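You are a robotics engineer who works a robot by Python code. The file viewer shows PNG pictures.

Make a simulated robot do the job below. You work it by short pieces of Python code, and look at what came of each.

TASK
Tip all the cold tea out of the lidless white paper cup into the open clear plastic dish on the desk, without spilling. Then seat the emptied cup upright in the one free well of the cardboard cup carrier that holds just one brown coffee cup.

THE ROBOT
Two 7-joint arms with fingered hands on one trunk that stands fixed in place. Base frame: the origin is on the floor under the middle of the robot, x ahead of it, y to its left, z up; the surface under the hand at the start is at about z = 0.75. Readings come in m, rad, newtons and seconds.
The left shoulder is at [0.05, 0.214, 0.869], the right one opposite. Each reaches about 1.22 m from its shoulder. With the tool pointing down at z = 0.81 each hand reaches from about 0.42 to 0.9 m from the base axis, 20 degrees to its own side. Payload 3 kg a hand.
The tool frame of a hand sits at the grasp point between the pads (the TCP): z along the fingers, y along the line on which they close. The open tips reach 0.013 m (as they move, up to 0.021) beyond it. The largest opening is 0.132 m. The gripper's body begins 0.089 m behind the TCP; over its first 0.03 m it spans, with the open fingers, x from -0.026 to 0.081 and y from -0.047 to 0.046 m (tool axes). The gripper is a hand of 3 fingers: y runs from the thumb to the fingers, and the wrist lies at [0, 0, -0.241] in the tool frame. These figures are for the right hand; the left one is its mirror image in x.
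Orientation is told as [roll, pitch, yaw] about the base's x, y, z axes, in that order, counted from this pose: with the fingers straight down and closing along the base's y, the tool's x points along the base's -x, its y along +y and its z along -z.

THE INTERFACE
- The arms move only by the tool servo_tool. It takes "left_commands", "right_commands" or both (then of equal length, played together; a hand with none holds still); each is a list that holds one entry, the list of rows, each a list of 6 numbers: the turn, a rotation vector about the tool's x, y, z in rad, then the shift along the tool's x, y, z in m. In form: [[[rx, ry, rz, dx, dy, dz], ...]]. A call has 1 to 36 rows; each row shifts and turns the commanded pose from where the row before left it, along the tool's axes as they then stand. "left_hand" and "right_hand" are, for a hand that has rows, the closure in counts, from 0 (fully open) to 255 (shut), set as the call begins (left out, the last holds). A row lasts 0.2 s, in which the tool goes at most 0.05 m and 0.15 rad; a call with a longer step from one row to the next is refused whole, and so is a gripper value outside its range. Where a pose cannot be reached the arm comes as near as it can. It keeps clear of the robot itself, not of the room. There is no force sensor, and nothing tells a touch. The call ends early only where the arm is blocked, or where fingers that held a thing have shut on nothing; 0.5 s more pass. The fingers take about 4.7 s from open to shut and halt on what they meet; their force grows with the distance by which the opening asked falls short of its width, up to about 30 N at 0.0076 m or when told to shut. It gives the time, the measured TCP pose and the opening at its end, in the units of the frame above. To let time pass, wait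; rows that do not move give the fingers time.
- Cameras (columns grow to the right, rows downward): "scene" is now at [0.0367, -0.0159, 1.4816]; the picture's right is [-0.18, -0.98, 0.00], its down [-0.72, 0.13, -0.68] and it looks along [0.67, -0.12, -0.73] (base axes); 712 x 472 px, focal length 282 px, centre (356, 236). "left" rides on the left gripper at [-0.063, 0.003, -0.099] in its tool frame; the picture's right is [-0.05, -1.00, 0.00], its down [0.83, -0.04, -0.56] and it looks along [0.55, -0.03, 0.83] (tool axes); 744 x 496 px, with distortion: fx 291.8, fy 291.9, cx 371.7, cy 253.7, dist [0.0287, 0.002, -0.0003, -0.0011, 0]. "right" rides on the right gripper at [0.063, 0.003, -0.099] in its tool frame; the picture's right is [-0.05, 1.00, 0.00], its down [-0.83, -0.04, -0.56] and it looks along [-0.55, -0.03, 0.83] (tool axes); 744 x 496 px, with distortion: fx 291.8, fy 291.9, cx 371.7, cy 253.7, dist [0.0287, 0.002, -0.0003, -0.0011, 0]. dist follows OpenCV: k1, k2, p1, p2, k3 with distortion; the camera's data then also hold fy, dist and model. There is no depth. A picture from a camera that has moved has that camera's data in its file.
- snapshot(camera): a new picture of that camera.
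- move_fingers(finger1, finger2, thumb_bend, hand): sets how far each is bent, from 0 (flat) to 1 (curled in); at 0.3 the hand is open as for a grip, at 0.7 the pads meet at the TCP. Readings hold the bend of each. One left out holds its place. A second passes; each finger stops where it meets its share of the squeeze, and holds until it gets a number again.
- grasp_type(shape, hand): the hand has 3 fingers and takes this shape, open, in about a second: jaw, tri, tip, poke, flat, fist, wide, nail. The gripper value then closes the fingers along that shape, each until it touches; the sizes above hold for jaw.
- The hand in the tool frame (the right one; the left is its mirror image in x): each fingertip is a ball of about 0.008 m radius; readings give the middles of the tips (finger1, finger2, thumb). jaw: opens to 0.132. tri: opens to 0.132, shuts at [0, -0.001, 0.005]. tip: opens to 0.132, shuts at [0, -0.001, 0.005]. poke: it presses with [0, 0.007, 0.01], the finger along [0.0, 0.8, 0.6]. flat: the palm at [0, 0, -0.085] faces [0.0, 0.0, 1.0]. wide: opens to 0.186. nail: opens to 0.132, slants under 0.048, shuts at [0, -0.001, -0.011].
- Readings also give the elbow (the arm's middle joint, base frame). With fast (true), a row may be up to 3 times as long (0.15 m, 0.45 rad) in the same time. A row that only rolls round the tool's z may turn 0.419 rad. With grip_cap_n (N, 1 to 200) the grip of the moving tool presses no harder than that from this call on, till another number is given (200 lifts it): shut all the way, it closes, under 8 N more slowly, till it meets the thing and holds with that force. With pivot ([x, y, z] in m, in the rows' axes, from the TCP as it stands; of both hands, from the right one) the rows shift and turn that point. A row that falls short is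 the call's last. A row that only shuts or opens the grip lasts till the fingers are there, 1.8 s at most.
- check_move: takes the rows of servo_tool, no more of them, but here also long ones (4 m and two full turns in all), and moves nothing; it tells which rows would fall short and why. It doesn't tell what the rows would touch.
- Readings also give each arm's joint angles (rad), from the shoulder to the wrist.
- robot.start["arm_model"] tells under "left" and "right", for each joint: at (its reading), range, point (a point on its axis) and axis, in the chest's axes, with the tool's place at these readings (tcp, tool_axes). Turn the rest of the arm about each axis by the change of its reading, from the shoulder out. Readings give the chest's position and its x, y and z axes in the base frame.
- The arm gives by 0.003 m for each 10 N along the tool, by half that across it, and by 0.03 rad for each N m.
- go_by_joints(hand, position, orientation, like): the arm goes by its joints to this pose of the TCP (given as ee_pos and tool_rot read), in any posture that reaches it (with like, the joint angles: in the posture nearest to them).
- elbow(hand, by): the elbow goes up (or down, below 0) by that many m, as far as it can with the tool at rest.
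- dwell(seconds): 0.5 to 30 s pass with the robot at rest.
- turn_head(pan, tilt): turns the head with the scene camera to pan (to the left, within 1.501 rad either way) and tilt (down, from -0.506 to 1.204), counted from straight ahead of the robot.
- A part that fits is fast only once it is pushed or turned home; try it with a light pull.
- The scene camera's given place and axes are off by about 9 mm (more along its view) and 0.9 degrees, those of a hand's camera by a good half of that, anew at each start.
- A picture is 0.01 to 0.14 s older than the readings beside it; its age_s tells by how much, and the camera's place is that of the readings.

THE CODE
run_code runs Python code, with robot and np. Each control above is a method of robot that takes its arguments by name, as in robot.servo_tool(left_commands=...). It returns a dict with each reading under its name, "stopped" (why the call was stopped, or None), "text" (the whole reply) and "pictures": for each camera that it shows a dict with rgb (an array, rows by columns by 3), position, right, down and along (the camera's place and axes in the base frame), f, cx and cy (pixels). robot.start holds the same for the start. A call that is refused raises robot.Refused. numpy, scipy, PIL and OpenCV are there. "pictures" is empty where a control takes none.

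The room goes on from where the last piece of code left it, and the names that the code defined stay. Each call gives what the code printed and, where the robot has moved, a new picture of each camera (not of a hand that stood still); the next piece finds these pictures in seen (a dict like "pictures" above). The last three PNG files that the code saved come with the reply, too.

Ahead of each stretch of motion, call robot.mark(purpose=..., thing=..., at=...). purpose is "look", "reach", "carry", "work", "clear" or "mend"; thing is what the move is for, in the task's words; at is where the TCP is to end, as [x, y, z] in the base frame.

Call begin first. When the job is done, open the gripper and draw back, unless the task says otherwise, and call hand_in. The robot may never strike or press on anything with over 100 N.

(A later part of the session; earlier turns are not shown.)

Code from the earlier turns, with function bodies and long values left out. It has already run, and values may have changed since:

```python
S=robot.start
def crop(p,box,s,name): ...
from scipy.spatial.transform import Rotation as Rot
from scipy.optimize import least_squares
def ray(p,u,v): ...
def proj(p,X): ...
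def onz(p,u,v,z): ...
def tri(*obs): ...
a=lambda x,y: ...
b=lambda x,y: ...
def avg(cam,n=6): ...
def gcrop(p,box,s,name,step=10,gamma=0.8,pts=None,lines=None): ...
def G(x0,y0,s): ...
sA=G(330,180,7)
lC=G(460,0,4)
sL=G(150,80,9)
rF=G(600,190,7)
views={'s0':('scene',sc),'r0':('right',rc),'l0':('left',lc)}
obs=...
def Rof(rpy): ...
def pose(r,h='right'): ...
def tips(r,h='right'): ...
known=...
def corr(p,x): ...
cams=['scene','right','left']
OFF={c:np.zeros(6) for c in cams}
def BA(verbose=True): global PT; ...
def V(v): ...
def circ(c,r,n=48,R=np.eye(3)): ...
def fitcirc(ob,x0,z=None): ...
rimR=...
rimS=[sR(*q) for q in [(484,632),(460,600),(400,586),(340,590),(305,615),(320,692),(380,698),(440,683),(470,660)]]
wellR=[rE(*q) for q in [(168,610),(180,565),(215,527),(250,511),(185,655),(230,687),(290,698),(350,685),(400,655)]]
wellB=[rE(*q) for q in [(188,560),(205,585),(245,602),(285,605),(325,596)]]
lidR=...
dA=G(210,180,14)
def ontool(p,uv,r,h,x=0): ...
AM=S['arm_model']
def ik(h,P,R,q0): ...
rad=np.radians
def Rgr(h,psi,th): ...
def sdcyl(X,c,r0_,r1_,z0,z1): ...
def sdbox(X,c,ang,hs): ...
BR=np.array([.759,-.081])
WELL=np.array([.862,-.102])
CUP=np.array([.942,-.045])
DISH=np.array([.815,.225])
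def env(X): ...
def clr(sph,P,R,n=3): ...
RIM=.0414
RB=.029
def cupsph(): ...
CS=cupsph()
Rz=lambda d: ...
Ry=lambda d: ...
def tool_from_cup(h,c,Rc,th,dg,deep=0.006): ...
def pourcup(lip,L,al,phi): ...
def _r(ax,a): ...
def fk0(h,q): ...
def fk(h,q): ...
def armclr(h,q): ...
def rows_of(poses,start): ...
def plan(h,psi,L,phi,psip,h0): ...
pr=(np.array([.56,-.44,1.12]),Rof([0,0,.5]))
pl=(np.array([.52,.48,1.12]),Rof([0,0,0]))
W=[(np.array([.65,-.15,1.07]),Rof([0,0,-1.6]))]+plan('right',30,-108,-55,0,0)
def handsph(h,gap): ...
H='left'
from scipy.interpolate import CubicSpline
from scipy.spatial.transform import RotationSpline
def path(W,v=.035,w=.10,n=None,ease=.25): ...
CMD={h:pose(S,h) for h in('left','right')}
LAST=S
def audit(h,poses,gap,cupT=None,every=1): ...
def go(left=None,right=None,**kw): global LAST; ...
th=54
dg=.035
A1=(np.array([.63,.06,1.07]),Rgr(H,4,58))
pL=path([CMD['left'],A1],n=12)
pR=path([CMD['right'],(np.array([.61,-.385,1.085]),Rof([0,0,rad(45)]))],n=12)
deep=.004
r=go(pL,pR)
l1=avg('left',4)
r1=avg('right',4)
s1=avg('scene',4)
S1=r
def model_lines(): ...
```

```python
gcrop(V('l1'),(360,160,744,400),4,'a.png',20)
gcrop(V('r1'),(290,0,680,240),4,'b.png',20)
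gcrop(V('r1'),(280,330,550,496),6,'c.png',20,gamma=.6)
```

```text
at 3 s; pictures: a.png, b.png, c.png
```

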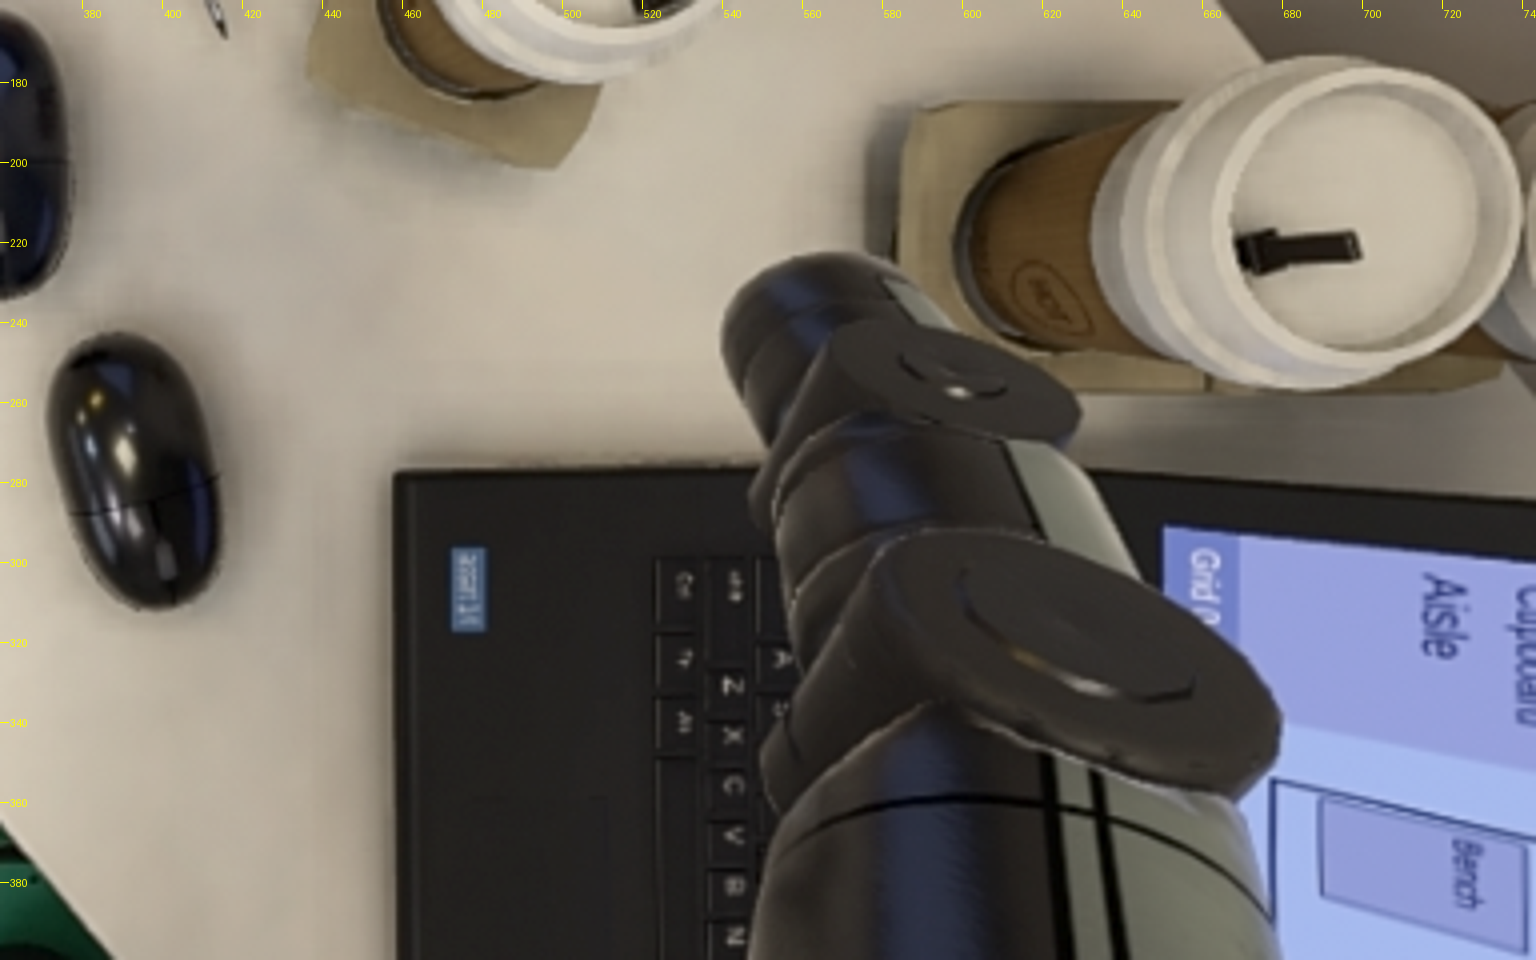

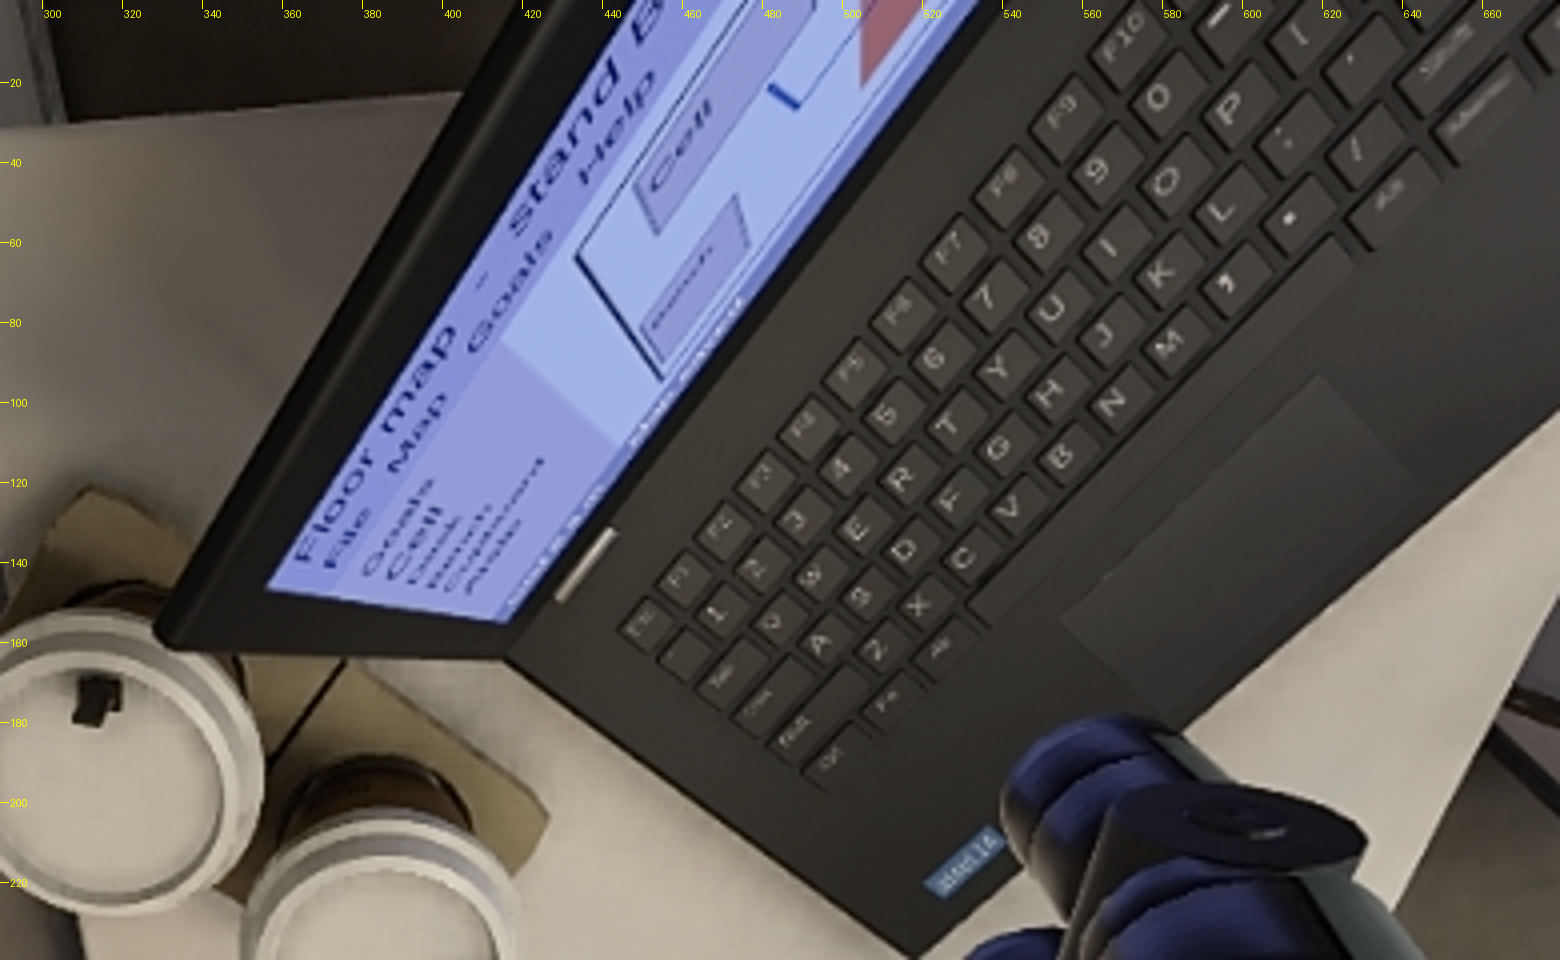

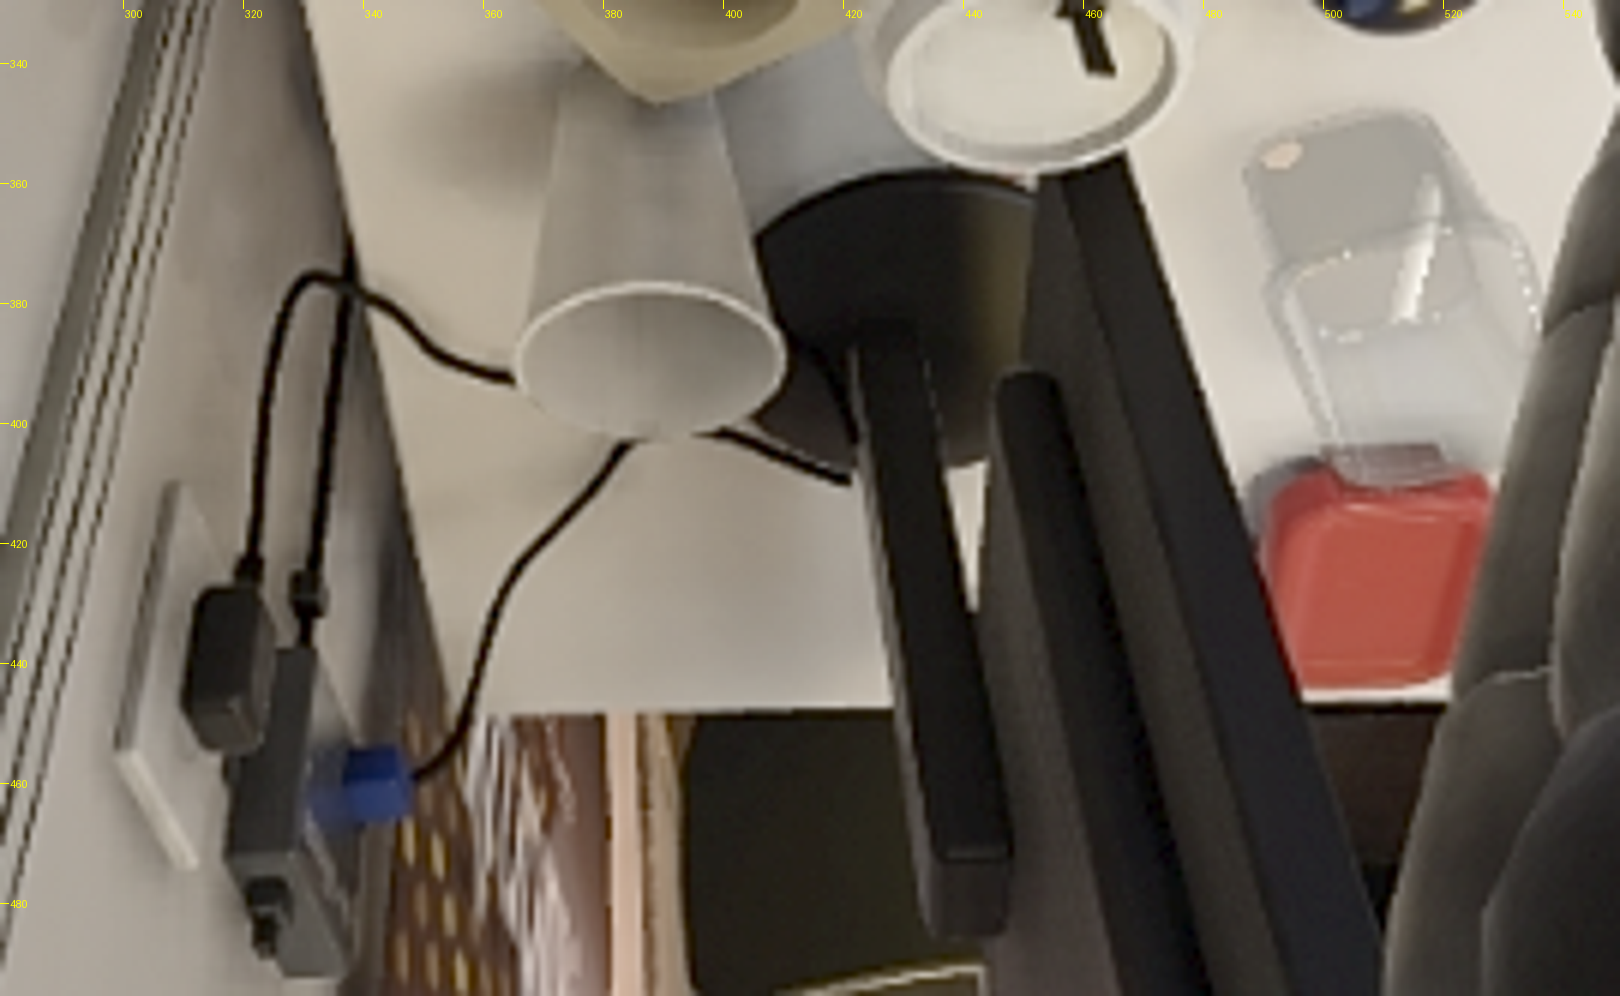

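```python
l1a=G(100,0,3); r1a=G(240,200,4); l1b=G(360,160,4); r1b=G(290,0,4); r1c=G(280,330,6)
def add(v,d):
    for n,uv in d.items(): obs.setdefault(n,{})[v]=uv
add('l1',dict(sticker=l1b(469,590),scrBL=l1b(1164,526),keyZ=l1b(733,685),keyX=l1b(733,736),keyB=l1b(735,886),keyN=l1b(735,937),mouse1=l1b(149,504),mouse2=l1a(775,601),sdtip=l1a(950,509),sdneck=l1a(892,370),plug1=l1a(1317,453),plug2=l1b(1356,246),monBR=l1a(987,359),seam=l1a(1080,328),mapc=l1b(1273,780)))
obs['seam2']={'l1':obs['seam'].pop('l1')}
add('r1',dict(sticker=r1b(967,862),hinge1=r1b(586,565),scrBL=r1b(507,624),scrTL=r1b(266,588),keyZ=r1b(875,651),key1=r1b(715,614),key4=r1b(842,469),keyX=r1b(918,606),keyE=r1b(856,531),keyB=r1b(1061,457),keyN=r1b(1113,402),plug1=r1c(1102,73),plug2=r1a(673,238),plug3=r1b(90,722),seam=r1a(656,396),sockTR=r1c(133,751),sockBR=r1c(180,482),sockTL=r1c(197,866),mapc=r1b(664,381)))
add('l0',dict(keyB=lC(718,892),keyN=lC(696,931)))
add('s0',dict(mapc=sA(720,475)))
zpri={'sdtip':(0.755,0.005)}
VO={}
def V(v): return corr(views[v][1],OFF[views[v][0]]+VO.get(v,0))
def BA(verbose=True):
    global PT
    names=[n for n in obs if len(obs[n])>1]; vs=sorted({v for n in names for v in obs[n]})
    X0=[tri(*[(V(v),*uv) for v,uv in obs[n].items()])[0] for n in names]; N=18+6*len(vs)
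    idx={v:[i for i,n in enumerate(names) if v in obs[n]] for v in vs}; UV={v:np.array([obs[names[i]][v] for i in idx[v]]) for v in vs}
    def res(x,detail=False):
        off={c:x[6*i:6*i+6] for i,c in enumerate(cams)}; vo={v:x[18+6*i:24+6*i] for i,v in enumerate(vs)}
        W={v:corr(views[v][1],off[views[v][0]]+vo[v]) for v in vs}; X=x[N:].reshape(-1,3)
        r=[];D={}
        for c in cams:
            k=1 if c=='scene' else .55
            r+=[off[c][:3]/(k*0.009),off[c][3:]/(k*np.array([.005,.005,.008]))]
        for v in vs:
            r+=[vo[v][:3]/.0015,vo[v][3:]/.0005]; e=proj(W[v],X[idx[v]])-UV[v]; r.append(e.ravel()/.4)
            if detail:
                for i,ee in zip(idx[v],e): D.setdefault(names[i],[]).append(round(float(np.linalg.norm(ee)),1))
        for n in zpri: r.append([(X[names.index(n),2]-zpri[n][0])/zpri[n][1]])
        for v,Xk,uv,s in known:
            e=proj(W[v],Xk)[0]-uv; r.append(e/s); D.setdefault('known',[]).append(e.round(1))
        return D if detail else np.concatenate(r)
    o=least_squares(res,np.r_[np.concatenate([OFF[c] for c in cams]),np.zeros(6*len(vs)),np.ravel(X0)],loss='soft_l1',f_scale=2,x_scale=0.01)
    D=res(o.x,True)
    for i,c in enumerate(cams): OFF[c]=o.x[6*i:6*i+6]; print(c,np.degrees(OFF[c][:3]),OFF[c][3:])
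    for i,v in enumerate(vs): VO[v]=o.x[18+6*i:24+6*i]; print(v,np.degrees(VO[v][:3]).round(2),VO[v][3:])
    PT={n:o.x[N+3*i:N+3+3*i] for i,n in enumerate(names)}
    if verbose:
        for n in names: print(n,PT[n],D[n])
        print(D['known'])
BA()
rimR1=[r1c(*q) for q in [(520,355),(545,317),(600,292),(660,286),(720,296),(765,322),(783,355),(760,405),(700,432),(640,436),(560,416)]]
print('rim',fitcirc([(V('r0'),rimR),(V('s0'),rimS),(V('r1'),rimR1)],[.93,-.045,.87,.04]))
wellL1=[l1a(*q) for q in [(1142,235),(1165,193),(1220,168),(1275,185),(1303,230),(1303,275)]]
wellR1=[r1a(*q) for q in [(547,505),(570,468),(620,451),(670,462),(698,500),(675,540),(620,556),(570,543)]]
print('well',fitcirc([(V('r0'),wellR),(V('l1'),wellL1),(V('r1'),wellR1)],[.85,-.11,.786,.03]))
wbL1=[l1a(*q) for q in [(1150,245),(1185,232),(1220,243),(1242,272)]]; wbR1=[r1a(*q) for q in [(575,476),(615,492),(655,483)]]
print('wellbottom',fitcirc([(V('r0'),wellB),(V('l1'),wbL1),(V('r1'),wbR1)],[.85,-.11,.752,.03]))
lidL1=[l1a(*q) for q in [(1131,400),(1165,318),(1245,284),(1325,315),(1359,395),(1325,480),(1245,512),(1165,480)]]
lidR1=[r1a(*q) for q in [(752,580),(790,522),(860,503),(925,520),(951,560),(920,615),(850,636),(785,622)]]
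print('lid',fitcirc([(V('r0'),lidR),(V('l1'),lidL1),(V('r1'),lidR1)],[.76,-.08,.88,.04]))
def rrect(x,n=40):
    cx,cy,z,a,b,r,ang=x; L=[]
    for k,(sx,sy) in enumerate([(1,1),(-1,1),(-1,-1),(1,-1)]):
        for t in np.linspace(0,np.pi/2,n): L.append([sx*(a-r)+r*np.cos(t+k*np.pi/2),sy*(b-r)+r*np.sin(t+k*np.pi/2),0])
    L.append(L[0]); return np.array(L)@_r(2,ang).T+[cx,cy,z]
def dpoly(C,uv):
    A=C[:-1];B=C[1:]-A; t=np.clip(((uv-A)*B).sum(1)/np.maximum((B*B).sum(1),1e-12),0,1); E=uv-(A+t[:,None]*B); d=np.linalg.norm(E,axis=1); i=d.argmin(); return d[i]*np.sign(E[i,0]*B[i,1]-E[i,1]*B[i,0])
dob=[('l1',[l1a(*q) for q in [(362,72),(315,95),(285,150),(259,215),(280,268),(400,340),(500,400),(570,430),(615,408),(650,345),(672,285),(650,225),(550,160),(450,103)]]),
('s0',[dA(*q) for q in [(240,490),(320,395),(420,320),(600,345),(700,360),(915,410)]]),
('r0',[rF(*q) for q in [(727,455),(700,410),(600,360),(690,525),(650,560)]]),
('r1',[r1c(*q) for q in [(1265,295),(1300,400),(1390,490),(1505,232),(1430,218)]])]
o=least_squares(lambda x:[dpoly(proj(V(v),rrect(x)),np.array(uv)) for v,uvs in dob for uv in uvs],[.815,.225,.805,.08,.05,.02,1.15],x_scale=.01); DI=o.x; print('dish',DI,np.degrees(DI[6]),o.fun.round(1))
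```

```text
scene [-0.2926 -0.2607  0.1253] [-0.0006  0.0044 -0.0066]
right [-0.0815 -0.1974  0.0547] [-0.0022  0.0007 -0.0003]
left [-0.2403 -0.052   0.0919] [-0.0044  0.002  -0.0011]
l0 [0.05 0.04 0.03] [ 0.0002 -0.0001 -0.0002]
l1 [-0.07 -0.04 -0.02] [-0.0004  0.0002  0.0002]
r0 [0.09 0.   0.05] [ 0.     -0.0002  0.0003]
r1 [-0.1  -0.02 -0.04] [-0.0001  0.0003 -0.0003]
s0 [-0.01 -0.01  0.  ] [-0.  0. -0.]
sticker [ 0.5542 -0.1053  0.7712] [0.4, 0.2, 0.1, 0.5, 0.3]
hinge1 [ 0.5787 -0.3015  0.7776] [0.1, 0.1, 0.2]
hinge2 [ 0.3306 -0.3324  0.778 ] [0.0, 0.0]
scrBL [ 0.6061 -0.3157  0.8067] [0.3, 0.4, 0.1, 0.5]
scrTL [ 0.6168 -0.3983  0.954 ] [0.1, 0.1, 0.1]
keyZ [ 0.5306 -0.2034  0.7735] [0.1, 0.1, 0.4, 0.3]
key1 [ 0.5598 -0.255   0.7737] [0.2, 0.4, 0.2]
key4 [ 0.5054 -0.2615  0.774 ] [0.3, 0.3, 0.1]
keyX [ 0.5125 -0.2057  0.7735] [0.1, 0.2, 0.2, 0.3]
keyE [ 0.5128 -0.242   0.7738] [0.3, 0.1, 0.2]
mouse1 [0.5763 0.0152 0.7864] [0.2, 0.8, 0.3]
mouse2 [0.6868 0.0829 0.7871] [0.5, 0.7, 0.9]
sdtip [0.7433 0.0037 0.7635] [0.1, 0.2, 0.5]
sdneck [0.8054 0.0387 0.7628] [0.1, 0.2, 0.5]
plug1 [ 0.7371 -0.0936  0.8993] [0.6, 0.4, 0.6, 0.4]
plug2 [ 0.6861 -0.261   0.8975] [0.5, 0.3, 0.9, 0.5]
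plug3 [ 0.6836 -0.4036  0.8994] [0.6, 0.4, 0.4]
sockTR [ 1.1023 -0.1187  0.9421] [0.2, 0.3, 0.3]
sockBR [ 1.1058 -0.1172  0.8596] [0.2, 0.1, 0.2]
sockTL [ 1.1558 -0.0561  0.9415] [0.1, 0.2, 0.4]
monBR [0.7875 0.0051 0.8264] [0.1, 0.2, 0.1]
monBRb [ 0.8027 -0.0082  0.8248] [0.0, 0.1]
seam [ 0.8014 -0.1387  0.7865] [0.1, 0.2, 0.4]
keyB [ 0.4581 -0.2124  0.7737] [0.0, 0.2, 0.1]
keyN [ 0.4399 -0.2147  0.7735] [0.2, 0.1, 0.1]
mapc [ 0.5324 -0.3371  0.8281] [0.0, 0.0, 0.1]
[array([-0.5,  0.5]), array([-0.3,  0.1]), array([ 0.5, -0.2]), array([-0.8, -0.2])]
rim (array([ 0.9465, -0.0445,  0.8601,  0.0423]), np.float64(0.24482807109416588))
well (array([ 0.8615, -0.1017,  0.788 ,  0.0372]), np.float64(0.31705126409219875))
wellbottom (array([ 0.8604, -0.1015,  0.7511,  0.0315]), np.float64(0.32772137939381285))
lid (array([ 0.7623, -0.0793,  0.8759,  0.0397]), np.float64(0.5046132660993434))
dish [0.8095 0.2197 0.8134 0.0812 0.0467 0.03   1.1707] 67.07753068877908 [ 1.1  0.4  0.4 -0.2  0.1  0.8  0.1 -1.1 -0.2  0.6  0.9 -0.4 -1.3 -0.4 -0.2  0.7  0.1  0.9  0.9  0.4 -0.7  0.7 -0.1 -0.9 -1.  -0.1  0.4 -0.3  0.3
 -1.9]
at 3 s; pictures: none, as the robot has not moved
```

```python
CUP=np.array([.9465,-.0445]); RIM=.0423; ZR=.860; HC=.110; BR=np.array([.761,-.080]); WELL=np.array([.8612,-.1017]); DISH=DI[:2].copy()
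_env=env
def env(X):
    e=_env(X); e['dish']=sdbox(X,np.r_[DISH,.782],67,np.array([.082,.048,.032])); return e
def ik(h,P,R,q0):
    lo,hi=np.array(AM[h]['range']).T
    def res(q):
        p,Rr,_=fk(h,q); return np.r_[(p-P)*10,Rot.from_matrix(Rr@R.T).as_rotvec()*3,0.05*(q-q0)]
    o=least_squares(res,np.clip(q0,lo+1e-4,hi-1e-4),bounds=(lo,hi)); return o.x,np.linalg.norm(o.fun[:3])/10,np.linalg.norm(o.fun[3:6])/3
q=np.array(S['left_joint angles'])
for P,R in pL: q=ik(H,P,R,q)[0]
print(q,S1['left_joint angles'])
th=53;dg=.033;psi=24
GR=tool_from_cup(H,np.r_[CUP,ZR],Rz(psi),th,dg,deep)
PRE=(GR[0]-GR[1][:,2]*.15,GR[1])
W=[CMD[H],(np.array([.70,-.065,1.04]),Rgr(H,12,55)),(np.array([.79,-.105,1.0]),Rgr(H,21,th)),PRE]
pL=path(W,v=.033); print(len(pL))
p2=path([PRE,GR],n=8)
audit(H,pL+p2,.132,every=2)
print(robot.check_move(left_commands=[rows_of(pL+p2,CMD['left'])])['text'])
```

```text
[-0.2598  0.0556 -0.1366  0.4474  0.0618  0.2213  1.9795] [-0.253, 0.054, -0.143, 0.449, 0.087, 0.22, 1.96]
14
0 [0.632 0.056 1.069] [-0.26  0.06 -0.15  0.44  0.09  0.22  1.97] 0.0 ('monitor', 0.142) ('monitor', 0.269) 
2 [0.645 0.021 1.063] [-0.27  0.08 -0.2   0.42  0.14  0.23  2.06] 0.0 ('monitor', 0.136) ('monitor', 0.252) 
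4 [ 0.675 -0.036  1.05 ] [-0.25  0.12 -0.28  0.37  0.18  0.26  2.23] 0.0 ('monitor', 0.108) ('monitor', 0.229) 
6 [ 0.719 -0.08   1.032] [-0.14  0.18 -0.36  0.28  0.14  0.32  2.45] 0.0 ('monitor', 0.067) ('monitor', 0.205) 
8 [ 0.776 -0.104  1.008] [-0.04  0.27 -0.39  0.16 -0.06  0.4   2.68] 0.0 ('monitor', 0.036) ('monitor', 0.176) 
10 [ 0.83  -0.097  0.974] [-0.03  0.36 -0.36  0.08 -0.27  0.45  2.72] 0.0 ('monitor', 0.008) ('monitor', 0.13) 
12 [ 0.858 -0.084  0.953] [-0.04  0.4  -0.33  0.05 -0.35  0.46  2.7 ] 0.0 ('monitor', 0.01) ('monitor', 0.1) 
14 [ 0.865 -0.081  0.945] [-0.04  0.41 -0.33  0.04 -0.37  0.47  2.7 ] 0.0 ('monitor', 0.012) ('monitor', 0.093) 
16 [ 0.889 -0.07   0.91 ] [-0.06  0.45 -0.3   0.02 -0.44  0.46  2.67] 0.0 ('monitor', 0.022) ('monitor', 0.071) 
18 [ 0.917 -0.058  0.87 ] [-0.1   0.49 -0.25 -0.01 -0.51  0.46  2.62] 0.0 ('monitor', 0.033) ('monitor', 0.051) 
20 [ 0.941 -0.047  0.835] [-0.22  0.54 -0.16 -0.06 -0.54  0.46  2.53] 0.0 ('monitor', 0.035) ('monitor', 0.039) 
21 [ 0.944 -0.045  0.83 ] [-0.25  0.55 -0.14 -0.07 -0.54  0.46  2.51] 0.0 ('monitor', 0.033) ('monitor', 0.038) 
every row is in reach
left fingertips at the last pose, as now bent (base frame): [[0.926, 0.028, 0.834], [0.908, 0.02, 0.819], [0.977, -0.112, 0.827]]
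at 3 s; pictures: scene
```

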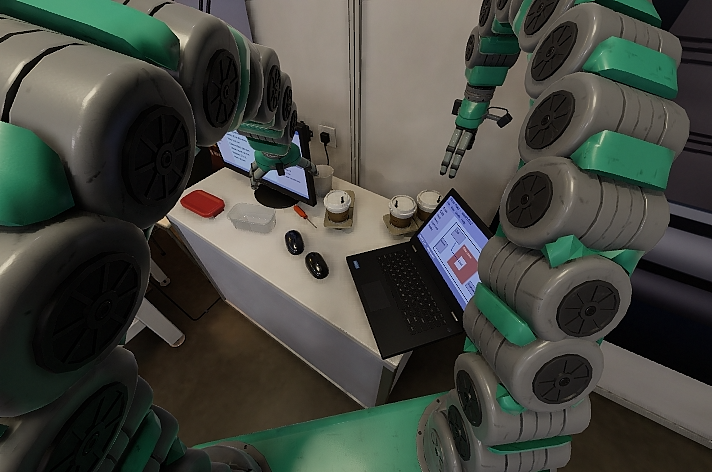

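```python
m0=PT['monBR']; m1=onz(V('l1'),*l1a(688,0),m0[2]); m2=onz(V('s0'),*sL(855,865),m0[2]); print(m1,m2,np.degrees(np.arctan2(*(m1-m0)[1::-1])),np.degrees(np.arctan2(*(m2-m0)[1::-1])))
md=np.array([np.cos(rad(46.5)),np.sin(rad(46.5)),0]); mn=np.array([md[1],-md[0],0])
for nm,q in dict(hump_in=(1055,378),hump_out=(995,382),stand_out=(860,325),stand_top=(935,855),back=(1060,178),backtop=(1290,995),fronttop=(1385,950)).items():
    o,d=ray(V('r1'),*r1c(*q)); print(nm,[ (s,round(float((o+d*((s-(o-m0)@md)/(d@md))-m0)@mn),3),round(float((o+d*((s-(o-m0)@md)/(d@md)))[2]),3)) for s in(0,.08,.15,.22)])
print((np.r_[CUP,0]-m0)@md,(np.r_[CUP,0]-m0)@mn)
def env(X):
    e=_env(X); e['dish']=sdbox(X,np.r_[DISH,.782],67,np.array([.082,.048,.032]))
    e['hump']=np.minimum(sdbox(X,np.r_[(m0+md*.25+mn*.03)[:2],.97],46.5,np.array([.16,.016,.11])),sdbox(X,np.r_[(m0+md*.24+mn*.06)[:2],.88],46.5,np.array([.04,.03,.13])))
    return e
a_=Rz(psi)[:,0]
PRE=(GR[0]-.04*a_+[0,0,.075],GR[1])
W=[CMD[H],(np.array([.70,-.085,1.04]),Rgr(H,12,55)),(np.array([.80,-.135,.995]),Rgr(H,21,th)),(np.array([.872,-.10,.945]),GR[1]),PRE]
pL=path(W,v=.033); print(len(pL))
p2=path([PRE,GR],n=6)
audit(H,pL+p2,.132,every=1)
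print(robot.check_move(left_commands=[rows_of(pL+p2,CMD['left'])])['text'])
```

```text
[0.9088 0.1387 0.8264] [1.0197 0.2567 0.8264] 47.75931929635871 47.28925459443461
hump_in [(0, 0.038, 0.913), (0.08, 0.021, 0.866), (0.15, 0.006, 0.825), (0.22, -0.009, 0.784)]
hump_out [(0, 0.054, 0.913), (0.08, 0.04, 0.867), (0.15, 0.028, 0.826), (0.22, 0.015, 0.785)]
stand_out [(0, 0.088, 0.895), (0.08, 0.08, 0.845), (0.15, 0.073, 0.802), (0.22, 0.065, 0.758)]
stand_top [(0, 0.09, 1.02), (0.08, 0.082, 0.992), (0.15, 0.075, 0.967), (0.22, 0.068, 0.942)]
back [(0, 0.022, 0.851), (0.08, 0.002, 0.793), (0.15, -0.015, 0.743), (0.22, -0.033, 0.693)]
backtop [(0, 0.022, 1.045), (0.08, 0.002, 1.021), (0.15, -0.015, 1.0), (0.22, -0.032, 0.979)]
fronttop [(0, 0.0, 1.038), (0.08, -0.023, 1.013), (0.15, -0.044, 0.991), (0.22, -0.064, 0.968)]
0.07344775492109094 0.14948756502316352
18
0 [0.631 0.056 1.07 ] [-0.26  0.06 -0.15  0.45  0.09  0.22  1.97] 0.0 ('monitor', 0.142) ('monitor', 0.269) 
1 [0.634 0.046 1.068] [-0.26  0.06 -0.16  0.44  0.11  0.23  2.  ] 0.0 ('monitor', 0.14) ('monitor', 0.265) 
2 [0.64  0.029 1.065] [-0.27  0.07 -0.19  0.43  0.13  0.23  2.04] 0.0 ('monitor', 0.139) ('monitor', 0.258) 
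3 [0.649 0.004 1.062] [-0.28  0.09 -0.22  0.41  0.15  0.24  2.1 ] 0.0 ('monitor', 0.139) ('monitor', 0.25) 
4 [ 0.661 -0.026  1.056] [-0.27  0.11 -0.26  0.38  0.18  0.26  2.18] 0.0 ('monitor', 0.123) ('monitor', 0.241) 
5 [ 0.676 -0.054  1.05 ] [-0.24  0.13 -0.3   0.35  0.19  0.28  2.27] 0.0 ('monitor', 0.104) ('monitor', 0.233) 
6 [ 0.695 -0.08   1.042] [-0.2   0.16 -0.34  0.31  0.17  0.3   2.37] 0.0 ('monitor', 0.087) ('monitor', 0.225) 
7 [ 0.719 -0.103  1.032] [-0.14  0.19 -0.37  0.26  0.12  0.34  2.49] 0.0 ('monitor', 0.074) ('monitor', 0.216) 
8 [ 0.746 -0.121  1.021] [-0.09  0.24 -0.39  0.19  0.03  0.38  2.61] 0.0 ('monitor', 0.066) ('monitor', 0.207) 
9 [ 0.774 -0.132  1.008] [-0.06  0.29 -0.39  0.13 -0.11  0.43  2.7 ] 0.0 ('monitor', 0.057) ('monitor', 0.195) 
10 [ 0.803 -0.135  0.993] [-0.07  0.35 -0.37  0.07 -0.25  0.47  2.73] 0.0 ('monitor', 0.046) ('monitor', 0.177) 
11 [ 0.83  -0.128  0.977] [-0.1   0.39 -0.33  0.04 -0.35  0.49  2.72] 0.0 ('monitor', 0.038) ('monitor', 0.155) 
12 [ 0.855 -0.114  0.959] [-0.12  0.42 -0.3   0.01 -0.41  0.5   2.69] 0.0 ('monitor', 0.033) ('monitor', 0.128) 
13 [ 0.877 -0.096  0.941] [-0.13  0.44 -0.28  0.   -0.45  0.49  2.66] 0.0 ('monitor', 0.031) ('monitor', 0.101) 
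14 [ 0.891 -0.081  0.925] [-0.13  0.45 -0.26 -0.   -0.46  0.48  2.64] 0.0 ('monitor', 0.031) ('monitor', 0.081) 
15 [ 0.9   -0.07   0.914] [-0.12  0.46 -0.25  0.   -0.47  0.47  2.63] 0.0 ('hump', 0.028) ('monitor', 0.068) 
16 [ 0.906 -0.064  0.907] [-0.12  0.46 -0.25 -0.   -0.47  0.46  2.62] 0.0 ('hump', 0.022) ('monitor', 0.06) 
17 [ 0.908 -0.062  0.905] [-0.12  0.47 -0.25 -0.   -0.47  0.46  2.62] 0.0 ('hump', 0.02) ('monitor', 0.057) 
18 [ 0.91  -0.061  0.9  ] [-0.12  0.47 -0.24 -0.   -0.48  0.46  2.61] 0.0 ('hump', 0.02) ('monitor', 0.056) 
19 [ 0.918 -0.057  0.884] [-0.14  0.49 -0.23 -0.01 -0.5   0.46  2.6 ] 0.0 ('hump', 0.02) ('monitor', 0.051) 
20 [ 0.926 -0.054  0.868] [-0.15  0.5  -0.21 -0.03 -0.52  0.46  2.58] 0.0 ('hump', 0.02) ('monitor', 0.046) 
21 [ 0.934 -0.05   0.852] [-0.18  0.52 -0.19 -0.04 -0.53  0.46  2.56] 0.0 ('hump', 0.023) ('monitor', 0.042) 
22 [ 0.942 -0.047  0.836] [-0.23  0.54 -0.15 -0.06 -0.54  0.46  2.52] 0.0 ('hump', 0.027) ('monitor', 0.039) 
23 [ 0.944 -0.045  0.83 ] [-0.26  0.55 -0.13 -0.07 -0.54  0.46  2.51] 0.0 ('hump', 0.029) ('monitor', 0.038) 
every row is in reach
left fingertips at the last pose, as now bent (base frame): [[0.926, 0.028, 0.834], [0.908, 0.021, 0.82], [0.977, -0.112, 0.828]]
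at 3 s; pictures: scene
```

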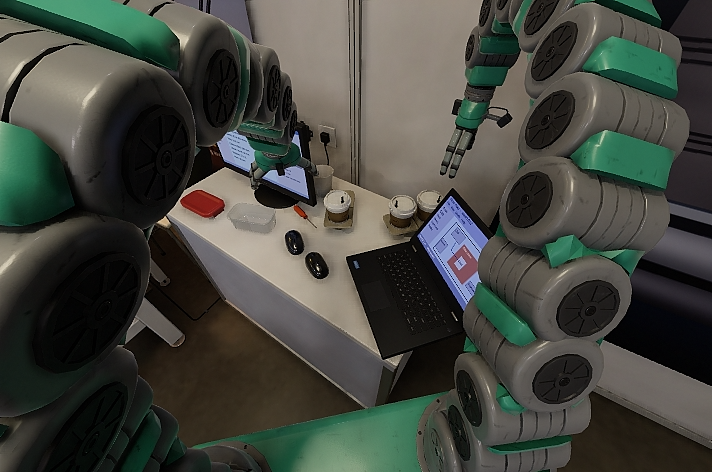

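```python
robot.mark(purpose='reach',thing='lidless white paper cup',at=[float(v) for v in GR[0]])
r=go(pL)
l2=avg('left',4); r2=avg('right',4); S2=r
views.update(l2=('left',l2),r2=('right',r2))
print(armclr(H,np.array(r['left_joint angles'])),fk(H,np.array(r['left_joint angles']))[0],r2['position'],r1['position'])
gcrop(V('l2'),(230,120,530,440),4,'a.png',20,lines=model_lines(),pts=list(PT.values()))
gcrop(V('r2'),(240,260,560,496),4,'b.png',20,lines=model_lines())
```

```text
left t 6.9 stopped None pos [ 0.9073 -0.0606  0.9052] err [-0.0005  0.0011  0.    ] [-0.23 -0.05 -0.05] gap 0.1319 q [-0.11, 0.466, -0.253, 0.0, -0.469, 0.463, 2.621]
('monitor', 0.057) [ 0.9068 -0.0621  0.9032] [ 0.564  -0.4258  1.1846] [ 0.5643 -0.4258  1.1846]
at 7 s; pictures: scene, left, a.png, b.png
```

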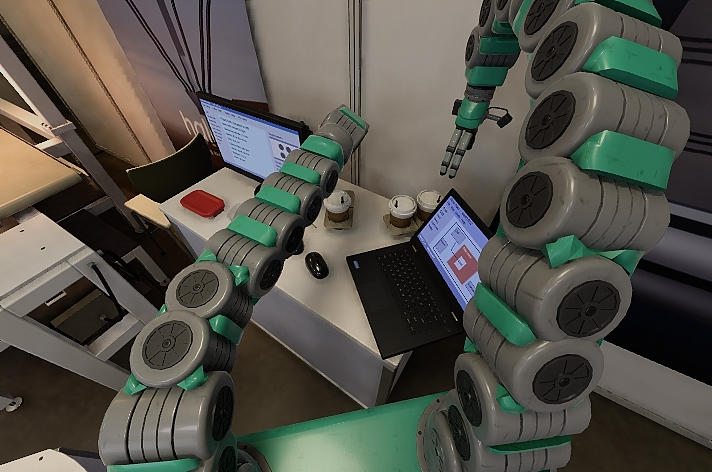

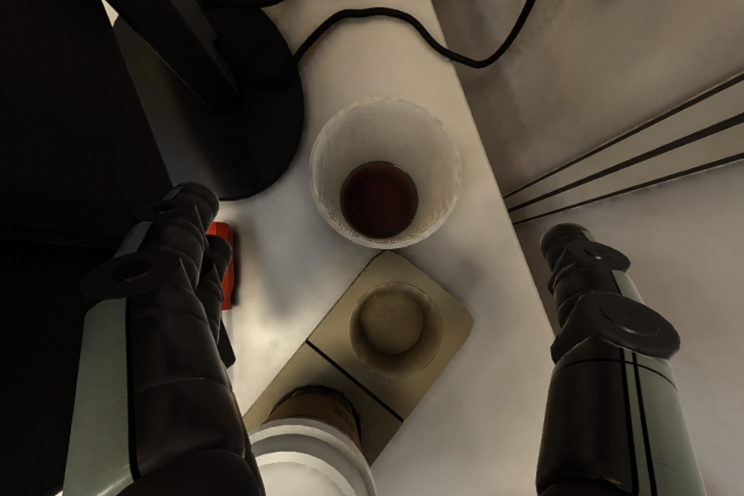

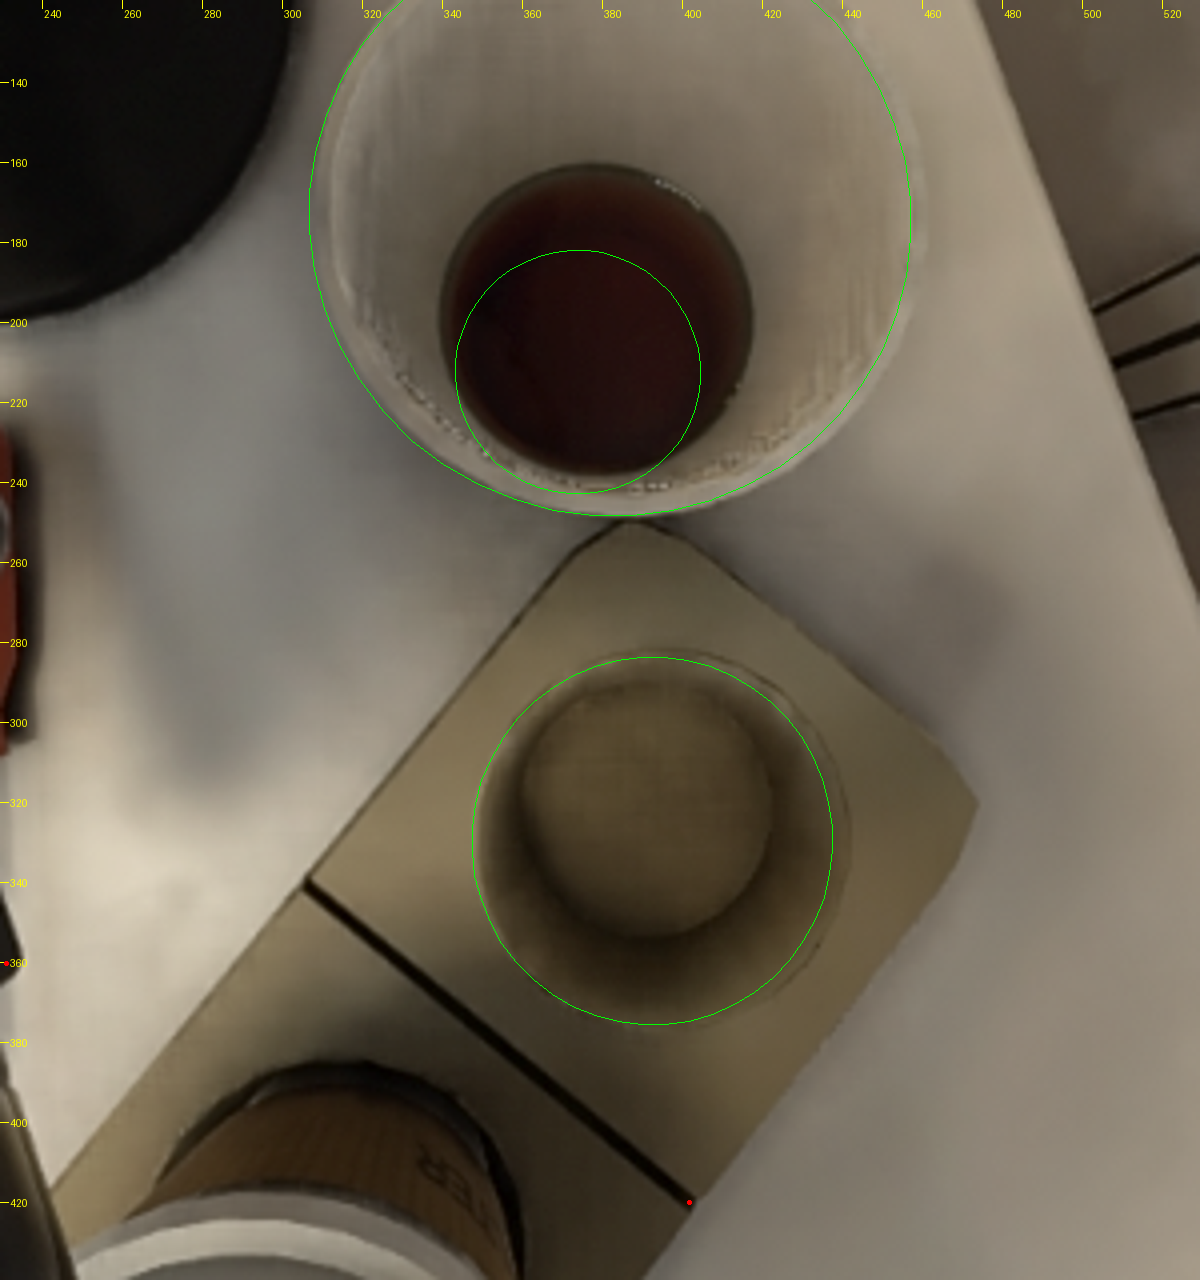

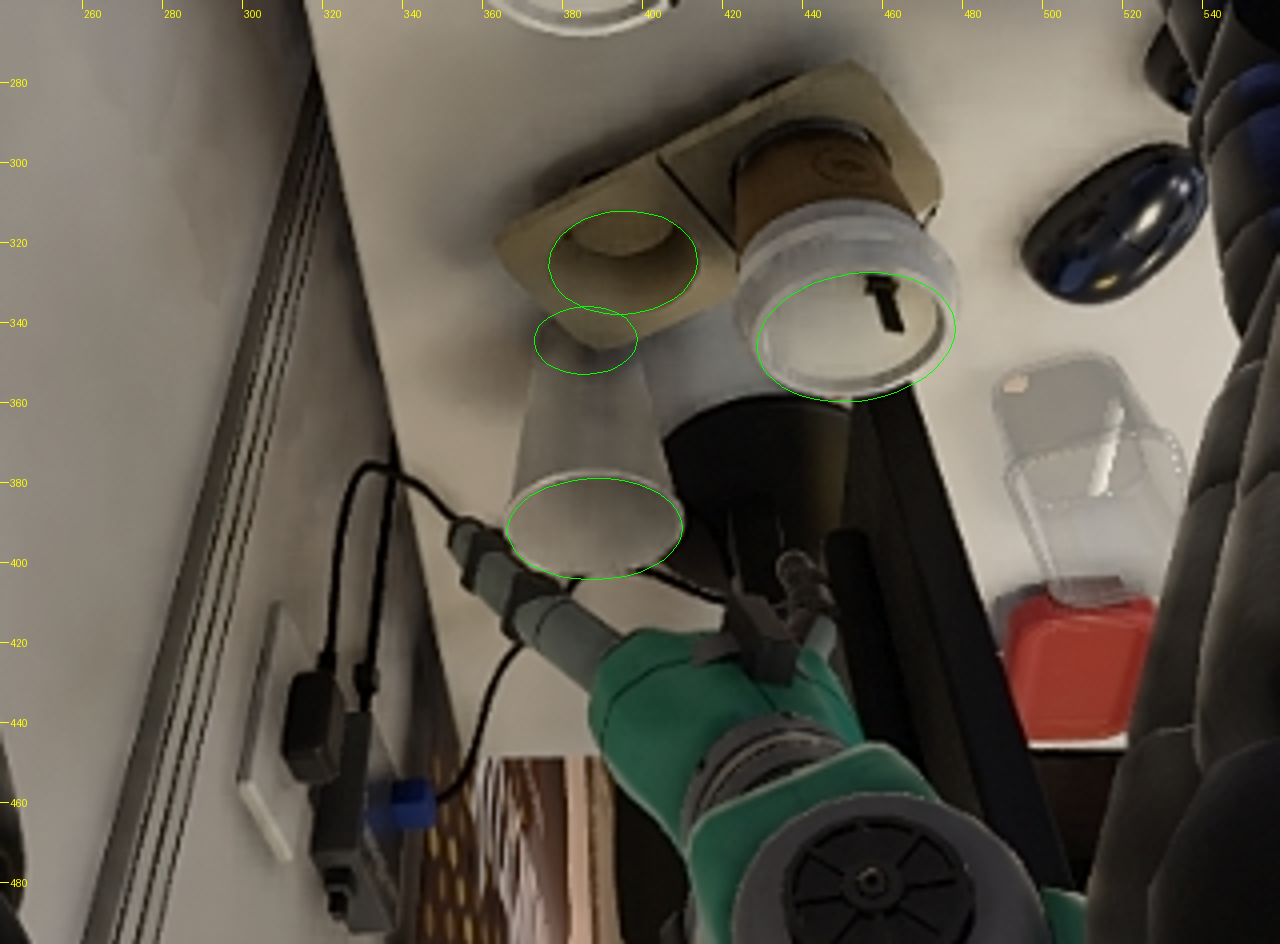

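```python
l2a=G(230,120,4); r2a=G(240,260,4)
add('l2',dict(seam=l2a(692,1207),seam2=l2a(305,883)))
BA(False); print(PT['seam'],PT['seam2'])
print('bracket',[ontool(V('s0'),sL(*q),S,'left',0) for q in[(315,678)]])
def ony(p,uv,r,h,y=0):
    P,R=pose(r,h); o,d=ray(p,*uv); o=R.T@(o-P); d=R.T@d; return o+d*(y-o[1])/d[1]
print([ony(V('s0'),sL(*q),S,'left') for q in[(312,680),(245,535),(268,512),(330,650)]])
print([ony(V('r2'),r2a(*q),S2,'left') for q in[(738,597),(775,682),(782,640)]])
gcrop(V('l2'),(295,85,475,265),6,'a.png',20,gamma=.7)
gcrop(V('s1'),(230,120,330,200),10,'b.png',10,gamma=.6)
gcrop(V('l2'),(220,370,400,496),6,'c.png',20,gamma=.8,lines=[circ([*BR,.88],.0385),circ([*BR,.868],.047)])
```

```text
scene [-0.2728 -0.2346  0.1411] [-0.001   0.0046 -0.0064]
right [-0.0904 -0.2299  0.0774] [-0.0021  0.0007 -0.0003]
left [-0.2395 -0.0306  0.1511] [-0.0045  0.0015 -0.0009]
l0 [0.05 0.03 0.03] [ 0.0003 -0.0001 -0.0002]
l1 [-0.09 -0.03 -0.02] [-0.0003  0.0002  0.0002]
l2 [ 0.01 -0.01  0.  ] [-0.0001 -0.0001  0.    ]
r0 [ 0.08 -0.    0.05] [ 0.     -0.0002  0.0003]
r1 [-0.09 -0.02 -0.04] [-0.0001  0.0002 -0.0003]
s0 [-0.01 -0.01  0.  ] [-0.  0. -0.]
[ 0.8014 -0.1389  0.7867] [ 0.824  -0.0426  0.7862]
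bracket [array([ 0.    ,  0.0171, -0.0811])]
[array([ 0.0428, -0.    , -0.104 ]), array([ 0.0397,  0.    , -0.1348]), array([ 0.0245,  0.    , -0.1318]), array([ 0.0277,  0.    , -0.1021])]
[array([ 0.0381,  0.    , -0.099 ]), array([ 0.0298,  0.    , -0.1367]), array([ 0.0422,  0.    , -0.1355])]
at 7 s; pictures: a.png, b.png, c.png
```

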